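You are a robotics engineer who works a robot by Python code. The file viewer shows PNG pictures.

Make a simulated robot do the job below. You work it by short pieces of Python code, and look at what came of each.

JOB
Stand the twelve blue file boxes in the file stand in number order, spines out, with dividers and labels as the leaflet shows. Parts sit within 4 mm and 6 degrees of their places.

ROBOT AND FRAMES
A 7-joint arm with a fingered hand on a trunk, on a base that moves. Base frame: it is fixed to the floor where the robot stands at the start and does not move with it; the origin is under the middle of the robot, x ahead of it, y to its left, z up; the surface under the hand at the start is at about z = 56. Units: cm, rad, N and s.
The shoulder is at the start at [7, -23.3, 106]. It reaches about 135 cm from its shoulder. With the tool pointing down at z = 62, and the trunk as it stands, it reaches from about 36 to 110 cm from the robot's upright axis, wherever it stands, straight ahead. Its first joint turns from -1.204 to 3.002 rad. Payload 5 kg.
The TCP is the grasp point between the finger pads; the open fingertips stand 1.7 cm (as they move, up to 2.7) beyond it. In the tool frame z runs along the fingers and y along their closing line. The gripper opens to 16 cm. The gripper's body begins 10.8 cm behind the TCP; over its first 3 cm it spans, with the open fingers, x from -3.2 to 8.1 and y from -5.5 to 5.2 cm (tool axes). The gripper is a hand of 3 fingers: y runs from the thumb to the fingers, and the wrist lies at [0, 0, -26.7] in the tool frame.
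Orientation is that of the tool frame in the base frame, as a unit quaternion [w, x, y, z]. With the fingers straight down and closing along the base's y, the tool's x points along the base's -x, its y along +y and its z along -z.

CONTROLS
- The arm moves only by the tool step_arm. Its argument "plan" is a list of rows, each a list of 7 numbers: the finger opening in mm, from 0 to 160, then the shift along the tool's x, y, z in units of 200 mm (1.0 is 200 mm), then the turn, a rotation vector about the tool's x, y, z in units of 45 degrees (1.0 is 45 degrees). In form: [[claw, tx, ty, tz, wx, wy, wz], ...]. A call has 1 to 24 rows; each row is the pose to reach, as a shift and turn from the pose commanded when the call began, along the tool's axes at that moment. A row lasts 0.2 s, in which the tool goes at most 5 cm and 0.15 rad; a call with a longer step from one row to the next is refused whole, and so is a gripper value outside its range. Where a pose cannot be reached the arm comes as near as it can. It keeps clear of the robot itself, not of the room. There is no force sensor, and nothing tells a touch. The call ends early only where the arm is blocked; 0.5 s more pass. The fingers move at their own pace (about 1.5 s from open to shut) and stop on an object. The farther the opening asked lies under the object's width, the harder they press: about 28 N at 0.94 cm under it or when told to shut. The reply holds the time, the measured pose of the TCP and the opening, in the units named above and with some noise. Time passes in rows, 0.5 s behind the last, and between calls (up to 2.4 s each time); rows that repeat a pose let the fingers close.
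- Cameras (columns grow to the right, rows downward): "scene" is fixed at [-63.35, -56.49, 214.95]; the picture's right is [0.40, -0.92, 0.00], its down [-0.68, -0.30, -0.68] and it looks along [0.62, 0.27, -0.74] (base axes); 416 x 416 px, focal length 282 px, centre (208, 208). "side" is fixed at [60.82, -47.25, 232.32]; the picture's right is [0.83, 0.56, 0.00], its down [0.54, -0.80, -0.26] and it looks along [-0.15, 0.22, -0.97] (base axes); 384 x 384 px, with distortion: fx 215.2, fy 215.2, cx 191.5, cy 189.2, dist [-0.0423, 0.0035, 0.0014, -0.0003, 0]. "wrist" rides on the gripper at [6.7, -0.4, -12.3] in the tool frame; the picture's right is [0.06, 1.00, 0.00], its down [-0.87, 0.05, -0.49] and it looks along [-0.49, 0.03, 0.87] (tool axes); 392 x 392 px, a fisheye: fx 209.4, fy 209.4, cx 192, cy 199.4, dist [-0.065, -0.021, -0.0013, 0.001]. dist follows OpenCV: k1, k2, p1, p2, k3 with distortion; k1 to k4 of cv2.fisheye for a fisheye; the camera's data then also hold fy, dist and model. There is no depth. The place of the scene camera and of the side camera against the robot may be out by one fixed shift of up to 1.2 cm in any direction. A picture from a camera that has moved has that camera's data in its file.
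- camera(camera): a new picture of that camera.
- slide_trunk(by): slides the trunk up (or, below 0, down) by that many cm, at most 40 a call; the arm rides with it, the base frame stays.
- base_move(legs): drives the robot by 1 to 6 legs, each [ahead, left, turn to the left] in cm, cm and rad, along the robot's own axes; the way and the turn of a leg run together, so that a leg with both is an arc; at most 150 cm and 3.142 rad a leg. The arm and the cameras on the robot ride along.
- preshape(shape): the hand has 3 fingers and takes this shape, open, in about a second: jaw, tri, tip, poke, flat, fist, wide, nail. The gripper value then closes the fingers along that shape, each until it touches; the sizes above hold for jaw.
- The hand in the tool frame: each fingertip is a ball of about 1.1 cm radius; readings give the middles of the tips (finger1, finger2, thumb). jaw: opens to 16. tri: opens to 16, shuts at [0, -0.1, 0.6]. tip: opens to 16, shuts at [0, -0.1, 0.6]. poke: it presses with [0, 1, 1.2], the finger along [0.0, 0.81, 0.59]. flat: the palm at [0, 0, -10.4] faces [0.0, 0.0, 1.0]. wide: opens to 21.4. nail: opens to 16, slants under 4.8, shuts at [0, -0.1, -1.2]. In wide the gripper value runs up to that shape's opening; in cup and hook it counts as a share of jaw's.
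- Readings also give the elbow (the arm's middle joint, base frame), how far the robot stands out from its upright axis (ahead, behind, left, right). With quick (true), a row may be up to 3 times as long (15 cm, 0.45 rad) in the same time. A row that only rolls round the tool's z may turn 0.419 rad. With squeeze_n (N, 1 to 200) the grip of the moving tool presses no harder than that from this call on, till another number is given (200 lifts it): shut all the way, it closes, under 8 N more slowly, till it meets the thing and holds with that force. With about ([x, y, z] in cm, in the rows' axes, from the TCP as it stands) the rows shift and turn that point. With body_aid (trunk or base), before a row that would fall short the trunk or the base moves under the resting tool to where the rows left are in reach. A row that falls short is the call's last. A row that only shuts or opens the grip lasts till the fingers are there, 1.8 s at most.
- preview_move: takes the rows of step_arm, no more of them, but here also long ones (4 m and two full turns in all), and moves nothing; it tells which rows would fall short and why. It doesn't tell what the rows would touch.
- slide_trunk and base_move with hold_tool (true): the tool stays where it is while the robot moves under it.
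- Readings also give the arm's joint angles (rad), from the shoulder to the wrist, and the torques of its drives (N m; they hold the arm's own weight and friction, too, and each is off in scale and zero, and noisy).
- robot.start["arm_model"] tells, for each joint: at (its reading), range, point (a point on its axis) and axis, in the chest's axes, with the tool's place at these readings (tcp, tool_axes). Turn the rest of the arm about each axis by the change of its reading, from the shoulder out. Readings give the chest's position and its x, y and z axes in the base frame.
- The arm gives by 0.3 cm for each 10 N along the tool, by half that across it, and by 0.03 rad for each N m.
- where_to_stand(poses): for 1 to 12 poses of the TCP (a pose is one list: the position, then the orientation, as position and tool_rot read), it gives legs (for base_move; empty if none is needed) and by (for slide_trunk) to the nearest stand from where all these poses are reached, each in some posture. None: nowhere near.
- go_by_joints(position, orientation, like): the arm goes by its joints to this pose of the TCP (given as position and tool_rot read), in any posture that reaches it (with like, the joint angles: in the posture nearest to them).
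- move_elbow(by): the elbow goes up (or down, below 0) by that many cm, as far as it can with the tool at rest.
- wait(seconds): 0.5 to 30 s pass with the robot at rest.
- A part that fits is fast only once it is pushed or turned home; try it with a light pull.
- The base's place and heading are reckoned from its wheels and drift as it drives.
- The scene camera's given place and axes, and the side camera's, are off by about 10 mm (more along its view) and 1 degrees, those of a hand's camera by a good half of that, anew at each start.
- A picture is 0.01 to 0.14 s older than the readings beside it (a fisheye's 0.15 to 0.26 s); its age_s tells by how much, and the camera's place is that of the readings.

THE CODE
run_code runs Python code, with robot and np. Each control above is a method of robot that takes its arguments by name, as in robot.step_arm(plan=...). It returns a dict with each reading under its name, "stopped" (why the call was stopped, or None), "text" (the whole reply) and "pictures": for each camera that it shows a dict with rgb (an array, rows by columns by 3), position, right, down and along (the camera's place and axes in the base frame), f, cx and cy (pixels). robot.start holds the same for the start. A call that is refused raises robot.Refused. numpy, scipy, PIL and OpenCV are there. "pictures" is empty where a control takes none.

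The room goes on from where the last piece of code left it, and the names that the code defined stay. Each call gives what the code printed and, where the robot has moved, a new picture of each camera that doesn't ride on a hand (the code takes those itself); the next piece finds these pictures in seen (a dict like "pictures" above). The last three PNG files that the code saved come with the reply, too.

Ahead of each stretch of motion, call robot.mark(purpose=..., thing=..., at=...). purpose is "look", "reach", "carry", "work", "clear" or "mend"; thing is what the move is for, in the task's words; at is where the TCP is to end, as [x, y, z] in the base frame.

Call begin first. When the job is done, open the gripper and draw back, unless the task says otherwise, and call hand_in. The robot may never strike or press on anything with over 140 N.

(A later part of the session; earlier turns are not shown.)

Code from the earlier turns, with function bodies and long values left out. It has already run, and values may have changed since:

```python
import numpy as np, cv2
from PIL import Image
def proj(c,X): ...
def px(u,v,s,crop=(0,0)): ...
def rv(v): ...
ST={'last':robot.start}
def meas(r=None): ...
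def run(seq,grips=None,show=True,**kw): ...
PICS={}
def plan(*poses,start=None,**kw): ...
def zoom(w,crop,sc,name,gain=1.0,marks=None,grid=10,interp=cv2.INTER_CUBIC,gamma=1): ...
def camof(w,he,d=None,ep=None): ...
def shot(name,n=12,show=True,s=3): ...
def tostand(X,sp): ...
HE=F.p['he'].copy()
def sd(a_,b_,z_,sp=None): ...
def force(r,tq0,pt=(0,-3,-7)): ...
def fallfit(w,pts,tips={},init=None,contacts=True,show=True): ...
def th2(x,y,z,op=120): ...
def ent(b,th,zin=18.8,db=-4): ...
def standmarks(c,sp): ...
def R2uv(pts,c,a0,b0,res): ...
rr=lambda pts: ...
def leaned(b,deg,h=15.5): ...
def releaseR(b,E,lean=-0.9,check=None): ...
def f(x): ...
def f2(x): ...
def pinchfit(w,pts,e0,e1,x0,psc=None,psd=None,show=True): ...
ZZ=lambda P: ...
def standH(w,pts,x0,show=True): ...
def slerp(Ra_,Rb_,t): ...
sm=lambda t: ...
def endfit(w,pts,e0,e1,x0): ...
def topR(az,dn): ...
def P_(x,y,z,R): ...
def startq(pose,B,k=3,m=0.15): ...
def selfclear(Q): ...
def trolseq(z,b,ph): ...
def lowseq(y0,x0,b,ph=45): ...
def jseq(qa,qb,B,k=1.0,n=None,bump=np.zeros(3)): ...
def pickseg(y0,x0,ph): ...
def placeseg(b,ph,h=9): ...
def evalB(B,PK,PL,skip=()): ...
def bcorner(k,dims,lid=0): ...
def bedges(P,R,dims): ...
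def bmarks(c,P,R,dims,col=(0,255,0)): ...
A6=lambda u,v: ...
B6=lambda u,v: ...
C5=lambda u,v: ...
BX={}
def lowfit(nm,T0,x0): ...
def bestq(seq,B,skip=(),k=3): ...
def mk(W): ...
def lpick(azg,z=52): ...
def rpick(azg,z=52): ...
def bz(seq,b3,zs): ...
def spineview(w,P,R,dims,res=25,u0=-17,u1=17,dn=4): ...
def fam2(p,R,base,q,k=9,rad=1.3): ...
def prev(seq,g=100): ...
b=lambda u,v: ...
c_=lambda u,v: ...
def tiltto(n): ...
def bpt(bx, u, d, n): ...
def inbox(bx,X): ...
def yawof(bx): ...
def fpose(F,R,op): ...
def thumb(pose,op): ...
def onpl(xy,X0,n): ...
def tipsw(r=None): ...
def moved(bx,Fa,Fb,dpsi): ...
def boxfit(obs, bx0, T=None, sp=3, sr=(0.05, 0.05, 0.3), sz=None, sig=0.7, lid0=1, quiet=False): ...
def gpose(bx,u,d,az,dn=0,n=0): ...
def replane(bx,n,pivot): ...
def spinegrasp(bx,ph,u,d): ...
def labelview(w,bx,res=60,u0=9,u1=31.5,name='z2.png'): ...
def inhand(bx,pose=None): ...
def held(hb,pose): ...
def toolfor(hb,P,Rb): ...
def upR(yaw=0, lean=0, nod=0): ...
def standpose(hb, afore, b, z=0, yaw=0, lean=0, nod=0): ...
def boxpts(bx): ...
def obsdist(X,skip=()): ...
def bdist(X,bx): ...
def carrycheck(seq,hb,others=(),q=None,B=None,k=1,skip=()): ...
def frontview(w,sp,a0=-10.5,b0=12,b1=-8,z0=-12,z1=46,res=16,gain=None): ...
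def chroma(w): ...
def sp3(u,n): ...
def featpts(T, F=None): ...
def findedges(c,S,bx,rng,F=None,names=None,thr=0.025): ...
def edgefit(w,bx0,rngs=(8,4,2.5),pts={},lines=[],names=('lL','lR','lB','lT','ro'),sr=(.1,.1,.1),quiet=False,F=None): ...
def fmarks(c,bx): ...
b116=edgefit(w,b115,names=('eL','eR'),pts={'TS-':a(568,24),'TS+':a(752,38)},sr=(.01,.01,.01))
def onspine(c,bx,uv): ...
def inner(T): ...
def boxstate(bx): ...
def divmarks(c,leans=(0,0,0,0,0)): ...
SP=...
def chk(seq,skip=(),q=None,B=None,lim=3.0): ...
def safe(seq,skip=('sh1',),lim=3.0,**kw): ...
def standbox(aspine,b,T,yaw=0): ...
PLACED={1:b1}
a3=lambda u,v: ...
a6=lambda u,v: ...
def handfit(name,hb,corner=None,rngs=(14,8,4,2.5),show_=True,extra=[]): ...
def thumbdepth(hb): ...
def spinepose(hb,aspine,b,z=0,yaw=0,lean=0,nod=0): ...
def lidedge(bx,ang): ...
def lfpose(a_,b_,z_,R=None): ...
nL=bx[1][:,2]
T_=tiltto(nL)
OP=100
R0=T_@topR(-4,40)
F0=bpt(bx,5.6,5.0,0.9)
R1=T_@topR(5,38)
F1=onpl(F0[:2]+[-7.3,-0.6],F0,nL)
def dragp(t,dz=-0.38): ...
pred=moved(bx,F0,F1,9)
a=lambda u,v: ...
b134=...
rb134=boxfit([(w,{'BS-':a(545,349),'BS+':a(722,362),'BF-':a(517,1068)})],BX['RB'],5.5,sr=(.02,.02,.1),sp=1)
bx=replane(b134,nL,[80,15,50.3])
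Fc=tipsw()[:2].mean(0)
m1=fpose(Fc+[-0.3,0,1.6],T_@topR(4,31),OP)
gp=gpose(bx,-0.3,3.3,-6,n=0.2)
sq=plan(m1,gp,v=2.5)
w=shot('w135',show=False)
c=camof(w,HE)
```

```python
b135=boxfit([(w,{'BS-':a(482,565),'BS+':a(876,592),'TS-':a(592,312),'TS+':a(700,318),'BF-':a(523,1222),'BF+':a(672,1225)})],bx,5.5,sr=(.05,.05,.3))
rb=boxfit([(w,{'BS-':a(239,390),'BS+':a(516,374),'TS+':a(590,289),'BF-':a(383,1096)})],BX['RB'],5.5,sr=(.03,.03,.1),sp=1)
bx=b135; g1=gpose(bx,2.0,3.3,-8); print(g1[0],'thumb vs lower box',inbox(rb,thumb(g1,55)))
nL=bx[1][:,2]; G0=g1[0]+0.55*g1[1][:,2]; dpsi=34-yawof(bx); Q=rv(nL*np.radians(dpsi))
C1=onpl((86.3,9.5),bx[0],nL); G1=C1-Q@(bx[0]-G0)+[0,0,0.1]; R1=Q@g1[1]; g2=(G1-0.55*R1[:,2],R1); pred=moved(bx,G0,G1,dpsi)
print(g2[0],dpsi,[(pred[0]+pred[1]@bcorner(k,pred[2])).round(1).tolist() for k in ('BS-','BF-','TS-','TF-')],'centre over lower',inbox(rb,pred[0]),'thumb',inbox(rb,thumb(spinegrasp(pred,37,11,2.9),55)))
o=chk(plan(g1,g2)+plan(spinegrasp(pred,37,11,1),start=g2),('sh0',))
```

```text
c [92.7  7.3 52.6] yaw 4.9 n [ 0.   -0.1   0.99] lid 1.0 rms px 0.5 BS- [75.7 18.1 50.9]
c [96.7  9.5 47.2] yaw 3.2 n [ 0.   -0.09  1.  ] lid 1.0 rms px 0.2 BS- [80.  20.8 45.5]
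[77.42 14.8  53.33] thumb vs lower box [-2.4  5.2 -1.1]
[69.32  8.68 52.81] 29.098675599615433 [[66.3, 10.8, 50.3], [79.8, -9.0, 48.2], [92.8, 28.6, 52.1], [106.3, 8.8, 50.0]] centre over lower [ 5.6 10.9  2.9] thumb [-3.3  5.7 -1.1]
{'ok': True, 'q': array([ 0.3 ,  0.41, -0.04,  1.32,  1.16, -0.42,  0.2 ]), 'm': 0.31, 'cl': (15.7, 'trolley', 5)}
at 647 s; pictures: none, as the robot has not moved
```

```python
sq=plan(g1,v=1.5); r=run(sq+[g1],[86,80,76][:len(sq)]+[40],squeeze_n=20); print(inbox(bx,tipsw()))
if 5.0<r['opening']<5.7:
    robot.mark(purpose='work',thing='file box on top of the right pile (pull it out)',at=[float(x) for x in g2[0]])
    r=run(plan(g2,v=2.2,w=.075))
w=shot('w136',show=False); c=camof(w,HE)
zoom(w,(40,0,340,330),4,'z1.png',marks=bmarks(c,*pred)+bmarks(c,*rb,col=(255,255,0)),gain=1.3);
```

```text
t 649.3 stop None pos [77.61, 14.65, 53.4] open 4.94 q [0.161, 0.508, -0.014, 1.436, 0.939, -0.447, 0.358] elbow [13.39, -13.07, 52.25] base [-38.25, 2.42, 0.922] chest [-37.5, 2.25, 100.1]
  err [ 0.19 -0.15  0.07] [-0.09  0.01  0.31]
[[ 2.6  2.   1. ]
 [ 1.9  4.9  1. ]
 [ 2.1  3.5 -6.1]]
at 649 s; pictures: scene, side, z1.png
```

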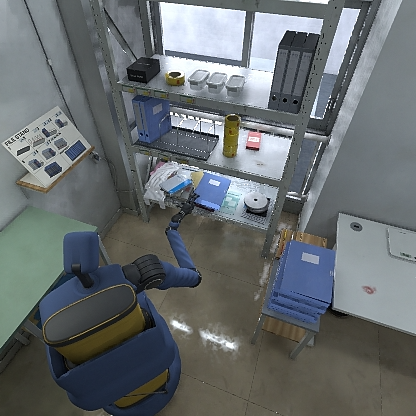

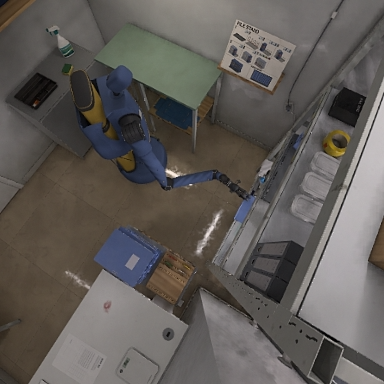

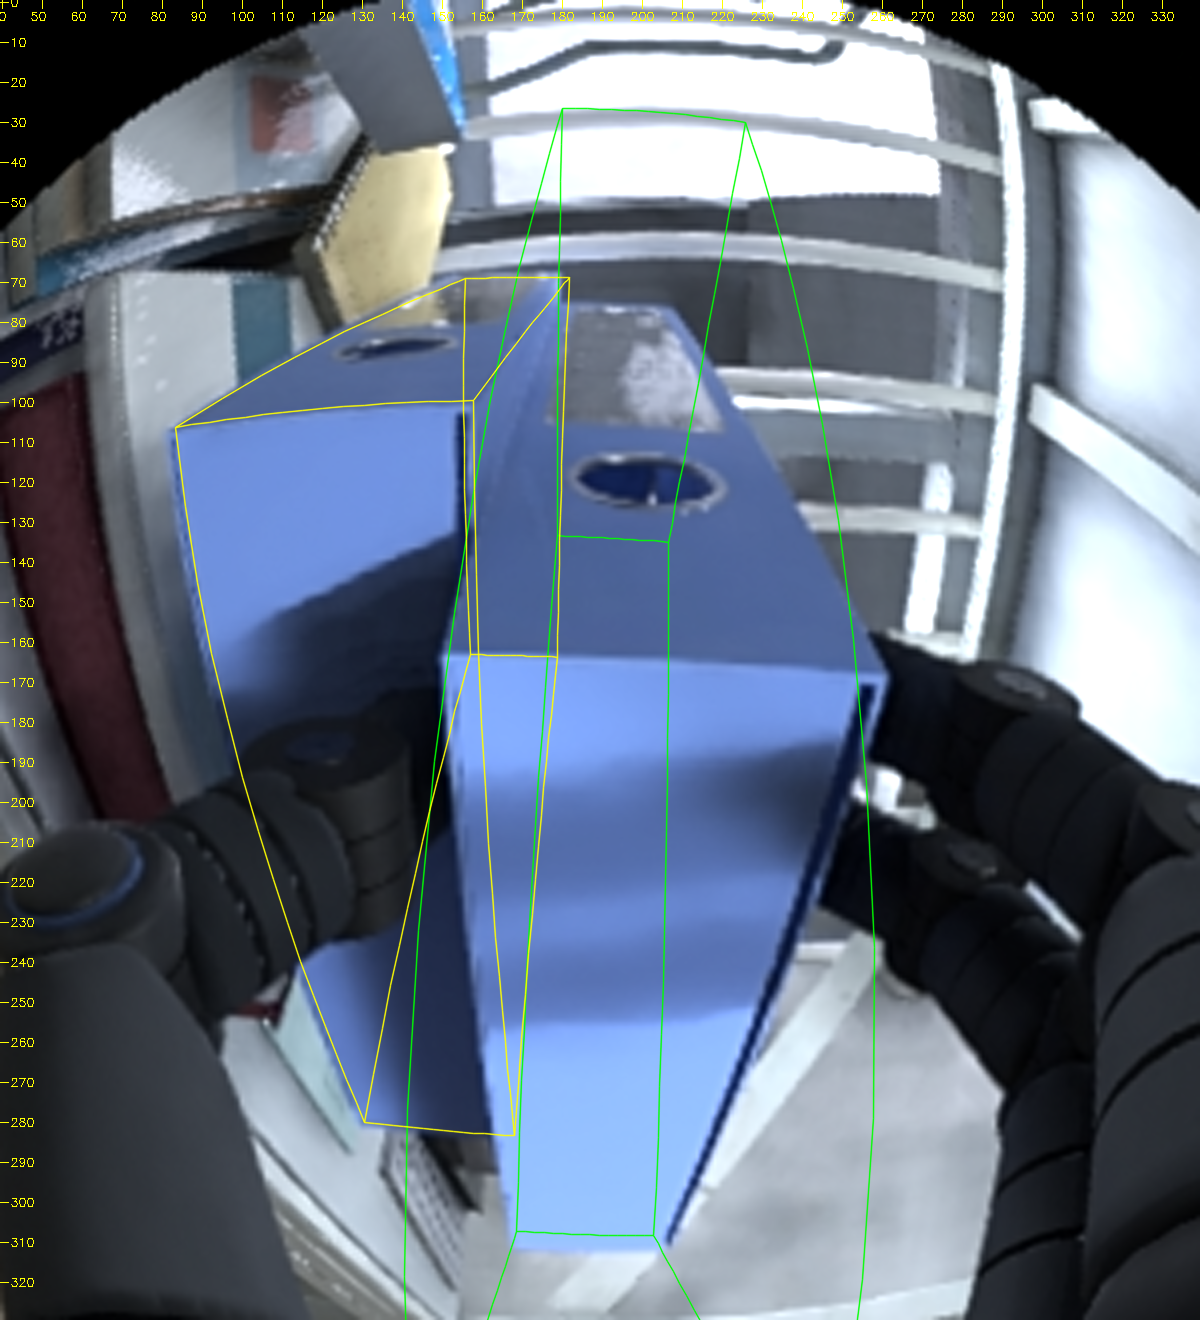

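```python
robot.mark(purpose='work',thing='file box on top of the right pile (pull it out)',at=[float(x) for x in g2[0]])
r=run(plan(g2,v=2.2,w=.075))
w=shot('w137',show=False); c=camof(w,HE)
zoom(w,(40,0,340,330),4,'z1.png',marks=bmarks(c,*pred)+bmarks(c,*rb,col=(255,255,0)),gain=1.3);
```

```text
t 651.5 stop None pos [69.46, 8.63, 52.82] open 4.89 q [-0.335, 0.737, 0.122, 1.696, 0.546, -0.234, 0.805] elbow [9.31, -36.86, 60.02] base [-38.26, 2.42, 0.922] chest [-37.53, 2.08, 100.0]
  err [ 0.14 -0.05  0.01] [ 0.02  0.18 -0.02]
at 651 s; pictures: scene, side, z1.png
```

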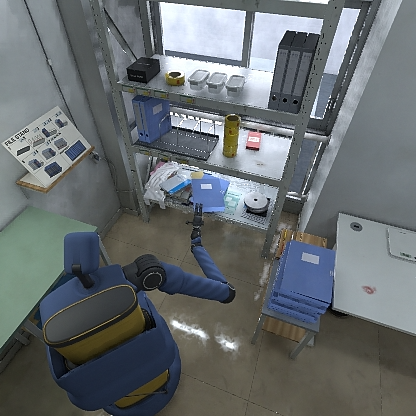

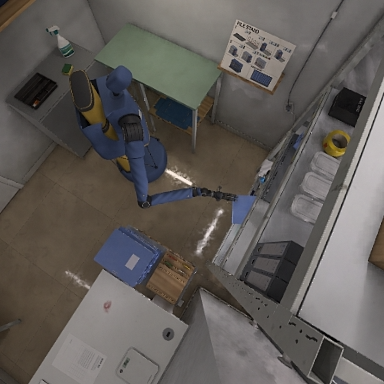

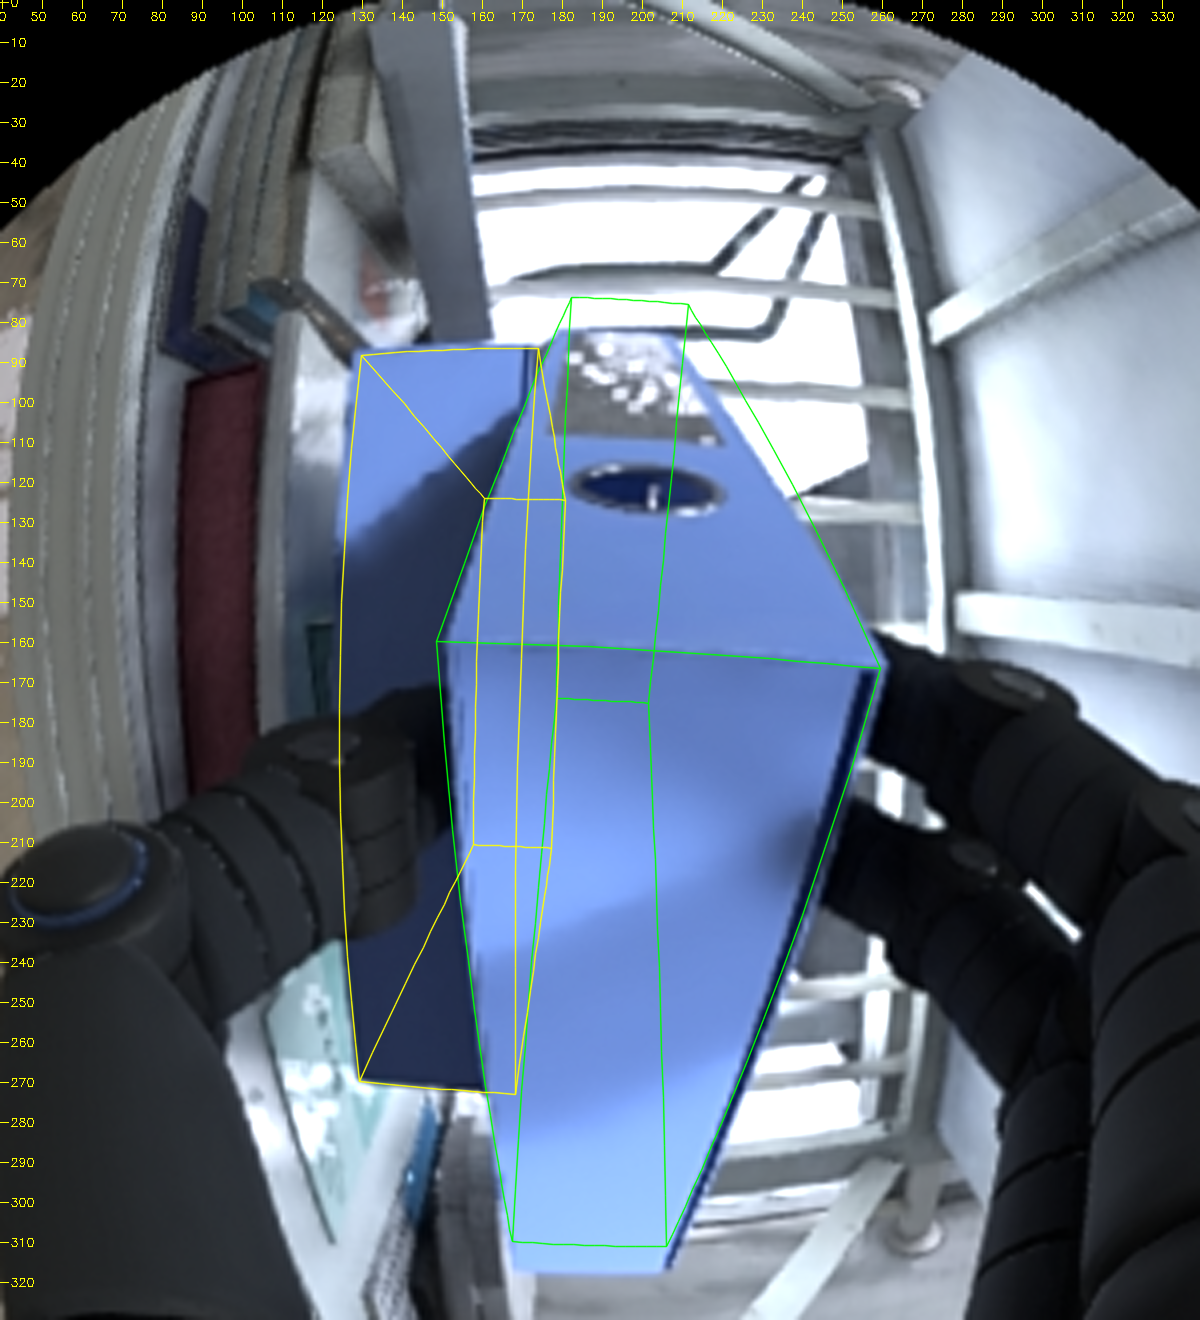

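```python
bx=boxfit([(w,{'BS-':a(443,648),'BS+':a(887,664),'TS-':a(558,328),'TS+':a(672,334),'BF-':a(511,1271),'BF+':a(672,1273)})],pred,5.5,sr=(.03,.03,.3)); print(inbox(rb,bx[0]))
w1=spinegrasp(bx,55,5.0,2.2); w2=spinegrasp(bx,38,11,0.8)
sq=[ST['cmd']]+plan(w1,w2,v=3,w=.125); safe(sq,skip=('sh0',))
robot.mark(purpose='reach',thing='spine of the file box on the right pile',at=[float(x) for x in spinegrasp(bx,38,11,2.9)[0]])
r=run(sq,86)
w=shot('w138',n=16,show=False); c=camof(w,HE)
bx=edgefit(w,bx,rngs=(10,5,3,2.5),names=('lL','lR','lB','lT','ro'),sr=(.015,.05,.05)); print(bx[0],yawof(bx),bx[1][:,2])
zoom(w,(100,0,300,360),3.5,'z1.png',marks=bmarks(c,*bx)+bmarks(c,*rb,col=(255,255,0)),gain=1.3)
labelview(w,bx,res=70,u0=21);
```

```text
c [86.2  8.5 52.6] yaw 31.1 n [ 0.02 -0.09  1.  ] lid 1.0 rms px 0.4 BS- [66.3 10.7 50.3]
[ 5.5 12.   2.7]
{'ok': True, 'q': array([ 0.32,  0.41, -0.05,  1.3 ,  1.19, -0.44,  0.17]), 'm': 0.28, 'cl': (15.7, 'trolley', 0)}
t 654.8 stop None pos [75.84, 15.51, 53.47] open 8.58 q [0.309, 0.391, -0.021, 1.335, 1.19, -0.428, 0.138] elbow [13.48, -3.37, 51.69] base [-38.26, 2.41, 0.922] chest [-37.51, 2.37, 100.1]
  err [ 0.18 -0.15  0.09] [0.09 0.19 0.08]
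d(u,v,n) [0.15 0.01 0.09] rot(u,v,n) [ 0.15 -0.02 -0.12] sd deg [0.74 0.06 0.13] {'lL': (19, -0.2), 'lR': (19, -0.2), 'lB': (8, -0.1), 'lT': (8, 0.1), 'ro': (24, -0.2)}
[86.36  8.56 52.62] 30.985457390676267 [ 0.02 -0.09  1.  ]
at 655 s; pictures: scene, side, z1.png, z2.png
```

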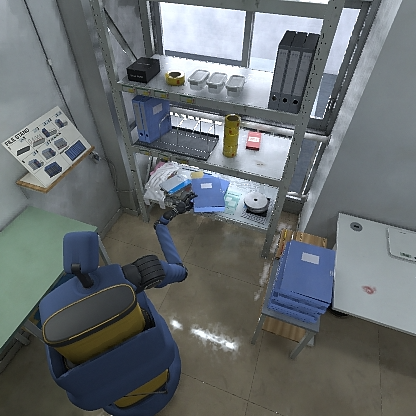

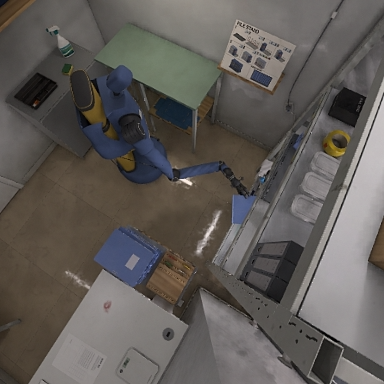

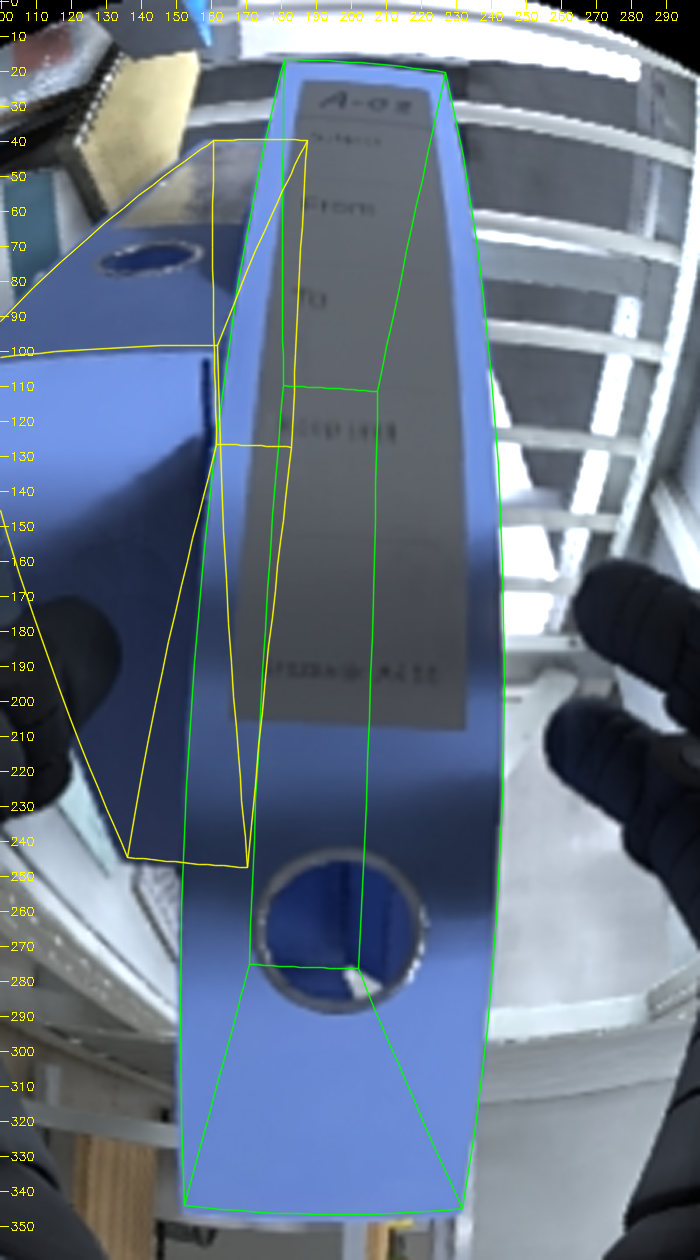

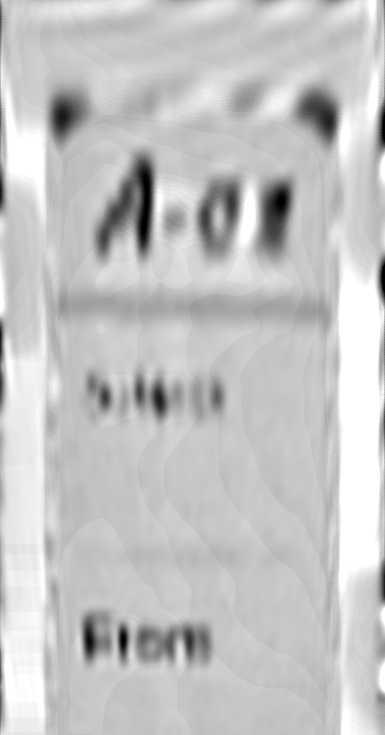

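```python
gL=spinegrasp(bx,38,11,2.8); err=meas()[0]-ST['cmd'][0]; gL=(gL[0]-err,gL[1]); sq=plan(gL,v=1.5); safe(sq,skip=('sh0',))
r=run(sq+[gL],[78]*len(sq)+[32],squeeze_n=200); print(inbox(bx,tipsw()))
def numview(w,bx,sc=20,half=(20,9),un=28.2):
    c=camof(w,HE); uv=proj(c,bx[0]+bx[1]@np.array([un-16,12,0]))[0].round().astype(int); g=np.asarray(w['rgb']).mean(2); g=np.pad(g,30,mode='edge')[uv[1]+30-half[1]:uv[1]+30+half[1],uv[0]+30-half[0]:uv[0]+30+half[0]]
    g=cv2.resize(g,None,fx=sc,fy=sc*1.6,interpolation=cv2.INTER_LANCZOS4); h,wd=g.shape; cen=g[h//4:3*h//4,wd//4:3*wd//4]; lo,hi=cen.min(),np.percentile(cen,75); return np.clip((g-lo)/(hi-lo)*255,0,255).astype(np.uint8)
w=shot('w139',n=16,show=False); b_=edgefit(w,bx,names=('lL','lR','lB','lT','ro'),sr=(.01,.05,.05),rngs=(6,3,2.5)); hb=inhand(b_,w['tp'])
Image.fromarray(np.vstack([numview(PICS['w138'],bx),numview(w,b_),numview(PICS['w116'],b116)])).save('z1.png')
```

```text
{'ok': True, 'q': array([ 0.31,  0.4 ,  0.01,  1.3 ,  1.14, -0.42,  0.18]), 'm': 0.31, 'cl': (26.6, 'sh1', 1)}
t 656.7 stop None pos [76.77, 14.14, 53.39] open 4.98 q [0.298, 0.41, -0.016, 1.33, 1.173, -0.438, 0.162] elbow [13.62, -4.59, 51.9] base [-38.26, 2.41, 0.922] chest [-37.48, 2.35, 100.12]
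  err [ 0.13 -0.04  0.18] [-0.32 -0.06 -0.03]
[[12.2  1.8  0.9]
 [ 9.9  3.7  0.8]
 [10.9  2.6 -6.4]]
d(u,v,n) [-0.19  0.11  0.1 ] rot(u,v,n) [ 0.03 -0.14  0.12] sd deg [0.52 0.05 0.12] {'lL': (19, -0.1), 'lR': (19, -0.2), 'lB': (8, 0.0), 'lT': (8, 0.2), 'ro': (24, -0.1)}
at 657 s; pictures: scene, side, z1.png
```

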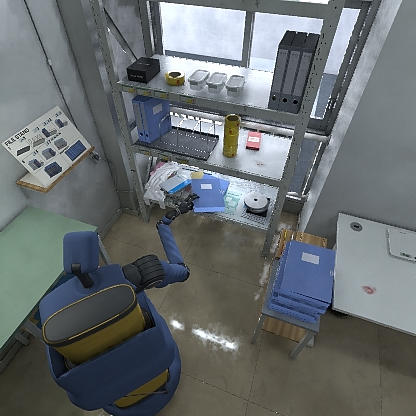

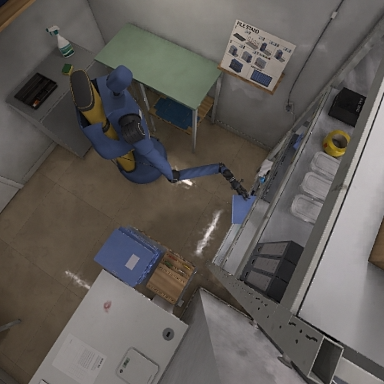

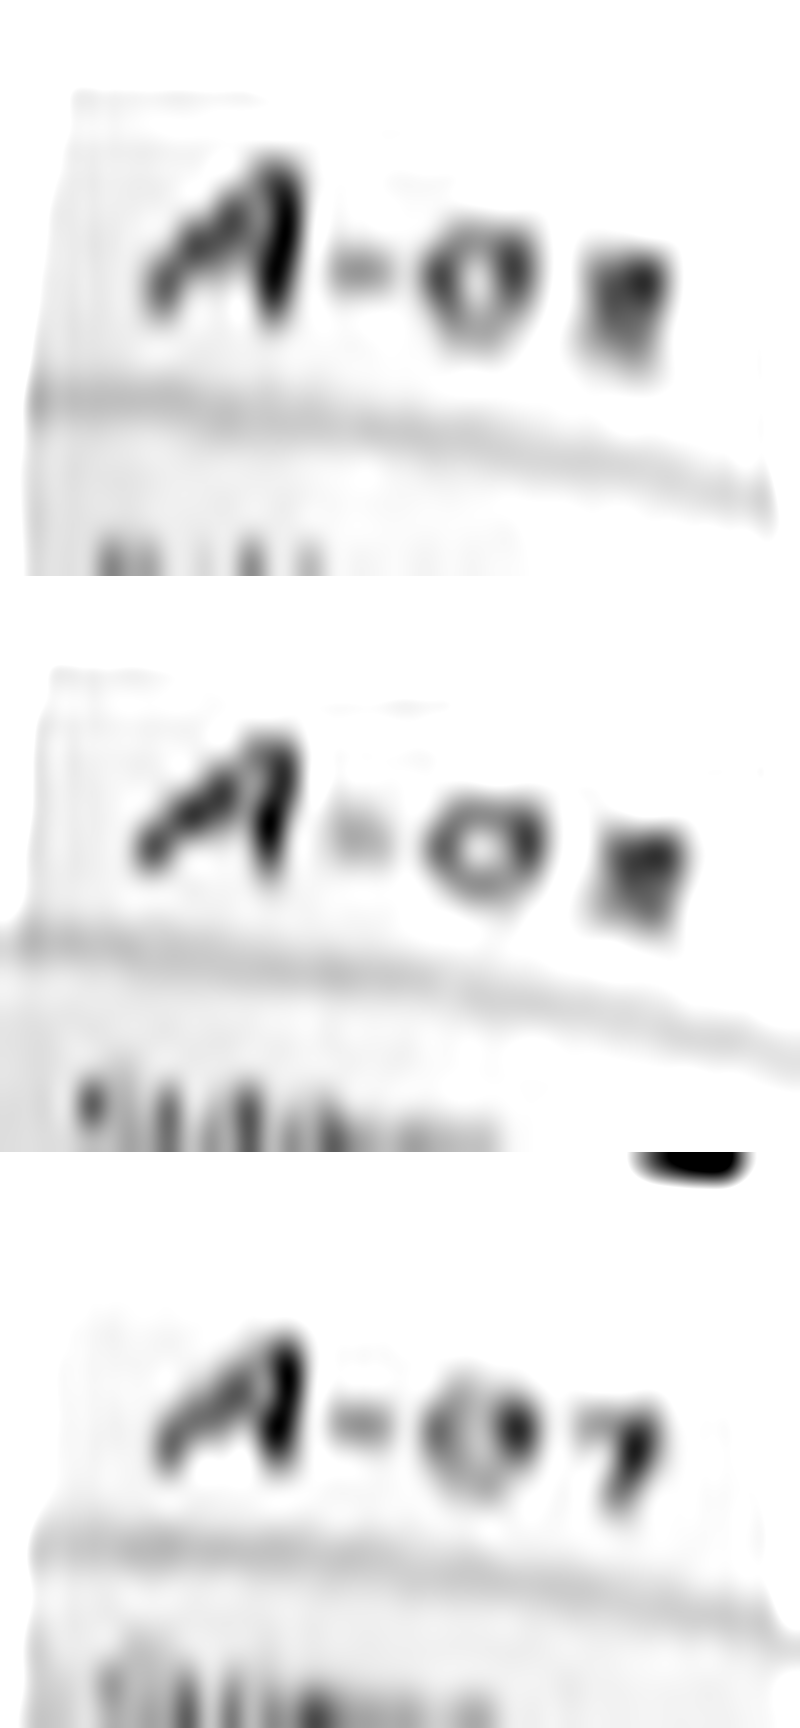

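```python
def cornerpose(hb,a_,b_,z=0,yaw=0,lean=0,nod=0):
    Rb=upR(yaw,lean,nod); return toolfor(hb,sd(a_,b_,z,SP)-Rb@np.array([-16,-12,hb[2][2]/2]),Rb)
p0,R0=ST['cmd']; pre=cornerpose(hb,-12.5,-15.2,3.0,yaw=22); print(pre[0])
W=[P_(*(p0+[-1.5,0,3.5]),R0),P_(58,13,61,slerp(R0,pre[1],.1)),P_(46,17,73,slerp(R0,pre[1],.48)),P_(48,29,93,slerp(R0,pre[1],.92)),pre]
sq=plan(*W); o=carrycheck(sq,hb,[rb],k=2)
```

```text
[ 53.17  40.12 105.95]
{'ok': True, 'q': array([ 0.4 ,  0.52, -0.13,  2.03,  0.63, -0.3 ,  1.6 ]), 'm': 0.21, 'cl': (16.7, 'sh0', 0)}
0 [76. 14. 55.] (9.8, 'sh0') [1.7] [ 0.31  0.41 -0.01  1.35  1.17 -0.45  0.14]
2 [68. 14. 59.] (13.1, 'sh0') [4.9] [ 0.2   0.37  0.01  1.61  1.25 -0.48  0.01]
4 [60. 13. 60.] (14.5, 'sh0') [6.1] [ 0.07  0.31  0.02  1.85  1.26 -0.46 -0.01]
6 [52. 14. 64.] (11.9, 'sh1') [10.8] [-0.06  0.3   0.01  2.08  1.2  -0.47  0.12]
8 [48. 15. 68.] (7.7, 'sh1') [16.1] [-0.15  0.34 -0.02  2.21  1.11 -0.47  0.37]
10 [46. 17. 73.] (3.1, 'sh1') [19.9] [-0.2   0.39 -0.02  2.29  1.01 -0.46  0.65]
12 [46. 19. 78.] (3.8, 'sh1') [20.2] [-0.2   0.47 -0.01  2.31  0.91 -0.43  0.95]
14 [47. 22. 83.] (6.3, 'sh1') [22.2] [-0.17  0.53 -0.01  2.29  0.82 -0.35  1.24]
16 [47. 26. 89.] (7.8, 'sh1') [29.2] [-0.06  0.57 -0.03  2.24  0.76 -0.27  1.47]
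18 [49. 32. 96.] (6.9, 'sh1') [38.8] [ 0.12  0.56 -0.06  2.18  0.7  -0.27  1.56]
20 [ 52.  37. 103.] (3.9, 'sh1') [47.7] [ 0.3   0.53 -0.1   2.08  0.64 -0.28  1.6 ]
22 [ 53.  40. 106.] (3.8, 'sh1') [51.7] [ 0.4   0.52 -0.13  2.03  0.63 -0.3   1.6 ]
at 657 s; pictures: none, as the robot has not moved
```

```python
W[2]=P_(45,17,72,W[2][1]); sq=plan(*W); safe(sq)
robot.mark(purpose='carry',thing='file box A-03',at=[float(x) for x in standpose(hb,15.7,-12.75,0)[0]])
r=run(sq)
b_,hb2=handfit('w140',hb,extra=[PLACED[1],PLACED[2]])
```

```text
{'ok': True, 'q': array([ 0.4 ,  0.52, -0.13,  2.03,  0.63, -0.3 ,  1.6 ]), 'm': 0.21, 'cl': (16.7, 'sh0', 0)}
t 661.8 stop None pos [53.36, 39.91, 106.04] open 4.88 q [0.401, 0.492, -0.106, 2.053, 0.611, -0.319, 1.562] elbow [19.47, -3.44, 55.9] base [-38.26, 2.42, 0.922] chest [-37.51, 2.38, 100.07]
  err [ 0.19 -0.21  0.09] [-0.23  0.53  0.02]
d(u,v,n) [0.24 0.11 0.02] rot(u,v,n) [-0.04  0.52 -3.95] sd deg [0.28 0.04 0.16] {'lL': (19, 0.1), 'lR': (19, 0.1), 'lB': (8, 0.0), 'ro': (24, -0.6), 'eL': (20, -0.1), 'eR': (20, -0.0)}
centre [-24.23 -17.19  18.3 ] fore-bottom [-14.26 -13.32   1.4 ] spine-bottom [-36.46 -22.25   3.3 ] yaw 21.9 lean -2.1 nod 4.0
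inner corner pred [201.9 287.2]
at 662 s; pictures: scene, side, z1.png, z2.png
```

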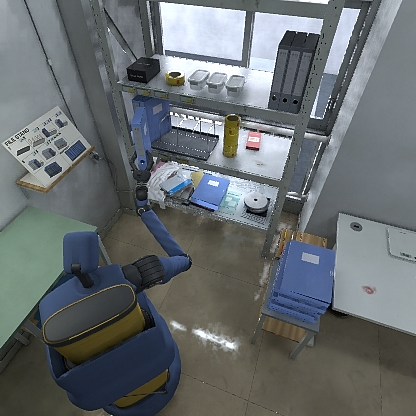

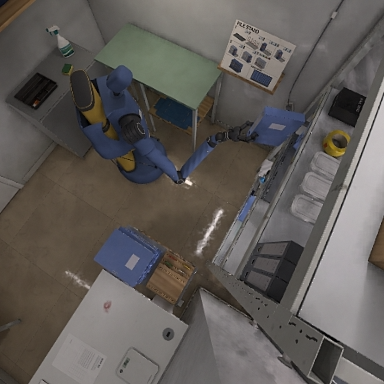

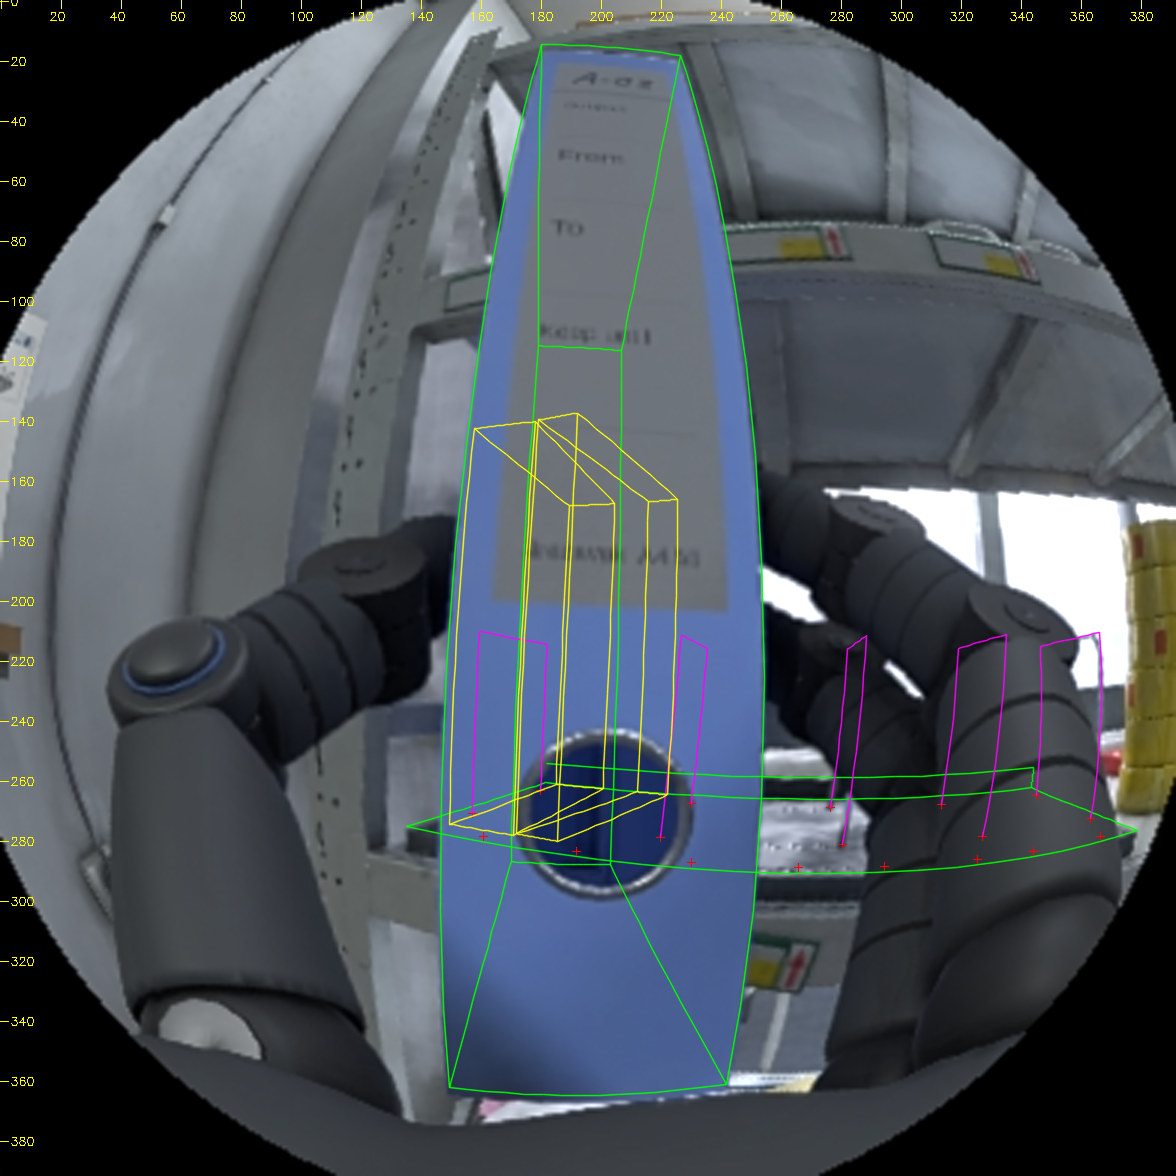

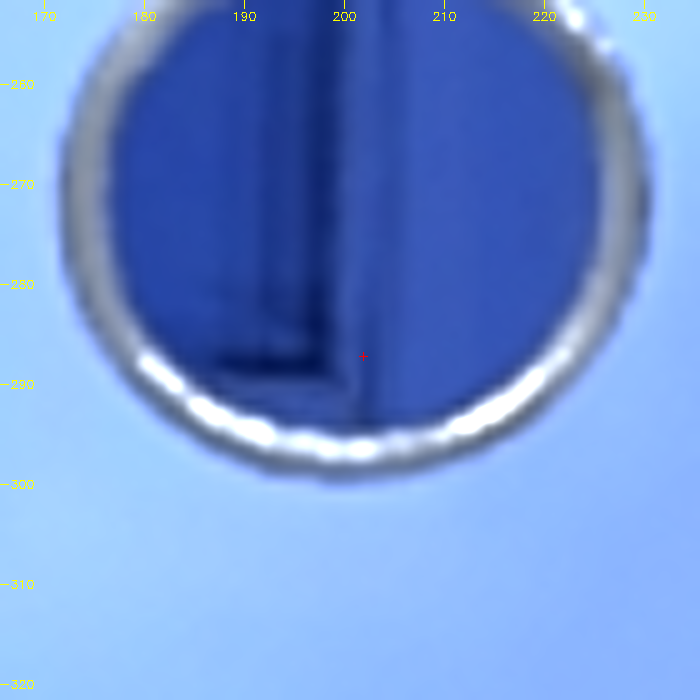

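```python
b_,hb=handfit('w140',hb2,corner=(198.7,288.8),rngs=(4,2.5),show_=False)
sq=plan(cornerpose(hb,-7,-15.15,1.9,yaw=22,nod=-.6),cornerpose(hb,-2.8,-15.15,1.5,yaw=22,nod=-.9),v=3.2); safe(sq); r=run(sq)
b_,hb2=handfit('w141',hb,extra=[PLACED[1],PLACED[2]])
def corners(b_): print('fore right/left bottom',tostand(np.array([[-16,-12,b_[2][2]/2],[-16,-12,-b_[2][2]/2],[15.7,-12,b_[2][2]/2],[15.7,-12,-b_[2][2]/2]])@b_[1].T+b_[0],SP).round(2).tolist())
corners(b_)
```

```text
d(u,v,n) [-0.    0.03  0.01] rot(u,v,n) [ 1.24 -0.02 -0.16] sd deg [0.13 0.04 0.15] {'lL': (19, 0.2), 'lR': (19, 0.1), 'lB': (8, 0.1), 'ro': (24, -0.8), 'eL': (20, -0.1), 'eR': (20, -0.2)}
centre [-24.35 -16.97  18.26] fore-bottom [-14.51 -12.87   1.33] spine-bottom [-36.51 -22.27   3.3 ] yaw 23.1 lean -2.2 nod 4.2
{'ok': True, 'q': array([ 0.46,  0.52, -0.09,  1.77,  0.57, -0.06,  1.73]), 'm': 0.53, 'cl': (25.8, 'green', 0)}
t 663.9 stop None pos [62.86, 40.69, 104.1] open 4.88 q [0.456, 0.52, -0.08, 1.803, 0.564, -0.084, 1.709] elbow [21.88, -2.63, 57.7] base [-38.25, 2.42, 0.922] chest [-37.47, 2.4, 100.08]
  err [ 0.06 -0.14  0.05] [-0.17  0.24  0.05]
d(u,v,n) [-0. -0. -0.] rot(u,v,n) [-0.12  0.01  0.09] sd deg [0.31 0.05 0.17] {'lL': (19, 0.1), 'lR': (19, 0.1), 'lB': (8, 0.1), 'ro': (24, -0.8), 'eL': (15, 0.1), 'eR': (20, -0.2)}
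centre [-15.14 -17.32  17.32] fore-bottom [ -3.81 -12.78   1.47] spine-bottom [-26.07 -21.75   1.16] yaw 21.9 lean 0.2 nod -0.7
inner corner pred [199.1 287.3]
fore right/left bottom [[-2.78, -15.33, 1.48], [-4.84, -10.23, 1.47], [-3.18, -15.44, 33.17], [-5.24, -10.34, 33.17]]
at 664 s; pictures: scene, side, z1.png, z2.png
```

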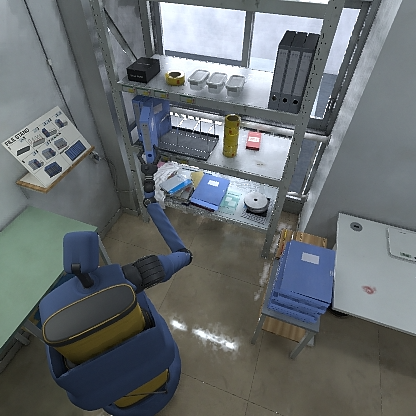

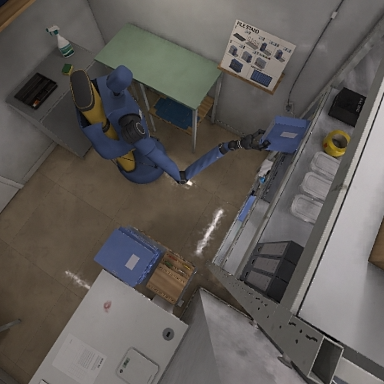

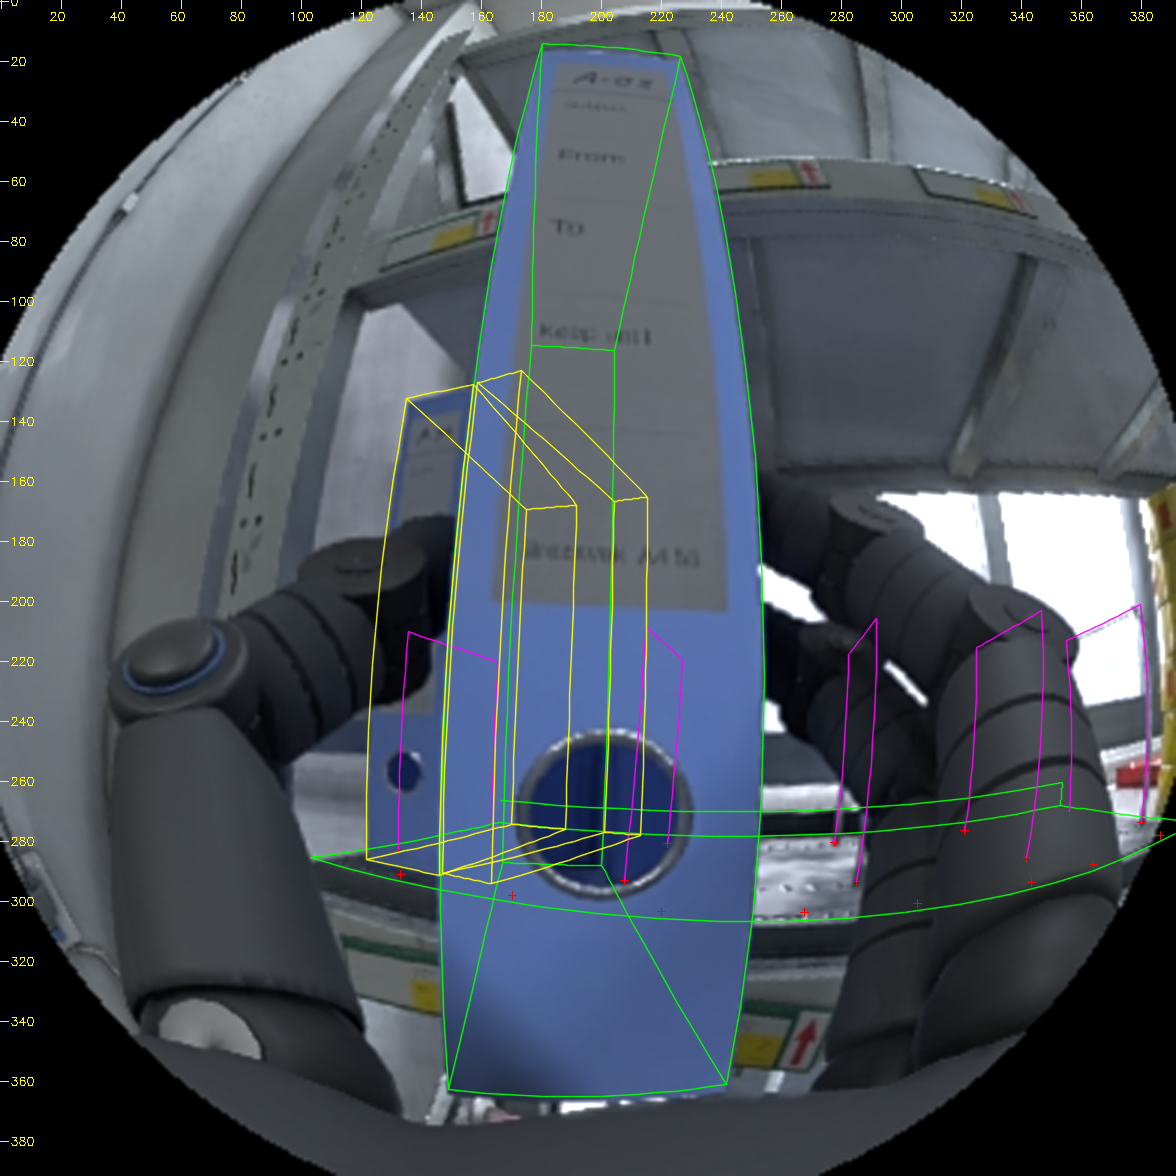

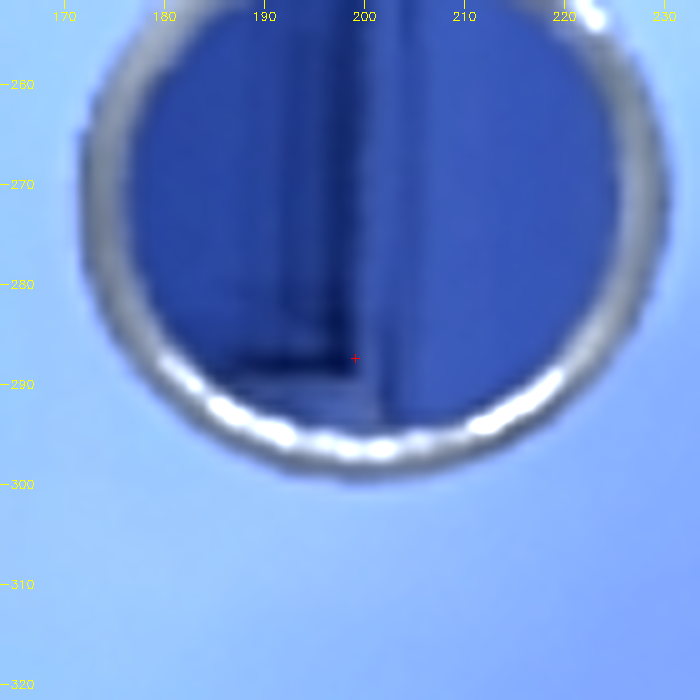

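```python
hb=hb2; err=meas()[0]-ST['cmd'][0]; tq0=np.array(r['joint torques'])
def cp(*a_,**k): p_=cornerpose(hb,*a_,**k); return (p_[0]-err,p_[1])
sq=[cp(-1.6,-15.2,1.3,yaw=22,nod=-.4),cp(-0.1,-15.2,1.1,yaw=22,nod=-.3),cp(1.0,-15.22,1.0,yaw=21,nod=-.3),cp(1.4,-15.3,1.0,yaw=17,nod=-.3),cp(1.6,-15.42,.9,yaw=12,nod=-.3),cp(2.0,-15.5,.9,yaw=7.5,nod=-.3),cp(2.8,-15.55,.9,yaw=4.2,nod=-.3),cp(4.0,-15.58,.8,yaw=2.4,nod=-.3),cp(5.0,-15.6,.8,yaw=1.8,nod=-.3)]
safe(sq); r=run(sq); print(force(r,tq0,(0,0,10)))
b_,hb2=handfit('w142',hb,extra=[PLACED[1],PLACED[2]]); corners(b_)
```

```text
{'ok': True, 'q': array([ 0.72,  0.33, -0.16,  1.4 ,  0.79,  0.11,  1.44]), 'm': 0.68, 'cl': (18.4, 'postL', 8)}
t 666.2 stop None pos [69.21, 48.72, 103.6] open 4.88 q [0.714, 0.328, -0.169, 1.433, 0.806, 0.101, 1.422] elbow [21.22, 13.46, 61.99] base [-38.26, 2.42, 0.924] chest [-37.57, 2.61, 100.23]
  err [-0.25 -0.    0.08] [ 0.19  0.02 -0.06]
(array([ 7.4, 10.7,  6.7]), array([ 8.2, -8.1, -1.8, -2.2, -0.5, -1.4,  0. ]))
d(u,v,n) [ 0.08  0.05 -0.02] rot(u,v,n) [-0.11 -0.2  -1.48] sd deg [0.31 0.05 0.19] {'lL': (19, -0.0), 'lR': (19, 0.1), 'lB': (8, 0.2), 'ro': (24, -0.6), 'eL': (18, -0.1), 'eR': (19, -0.3)}
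centre [ -7.39 -13.1   16.5 ] fore-bottom [  4.28 -12.66   0.27] spine-bottom [-19.7  -13.33   0.74] yaw 1.6 lean 0.4 nod 1.1
inner corner pred [199.1 290.7]
fore right/left bottom [[4.36, -15.41, 0.25], [4.2, -9.91, 0.29], [4.99, -15.61, 31.95], [4.83, -10.12, 31.99]]
at 666 s; pictures: scene, side, z1.png, z2.png
```

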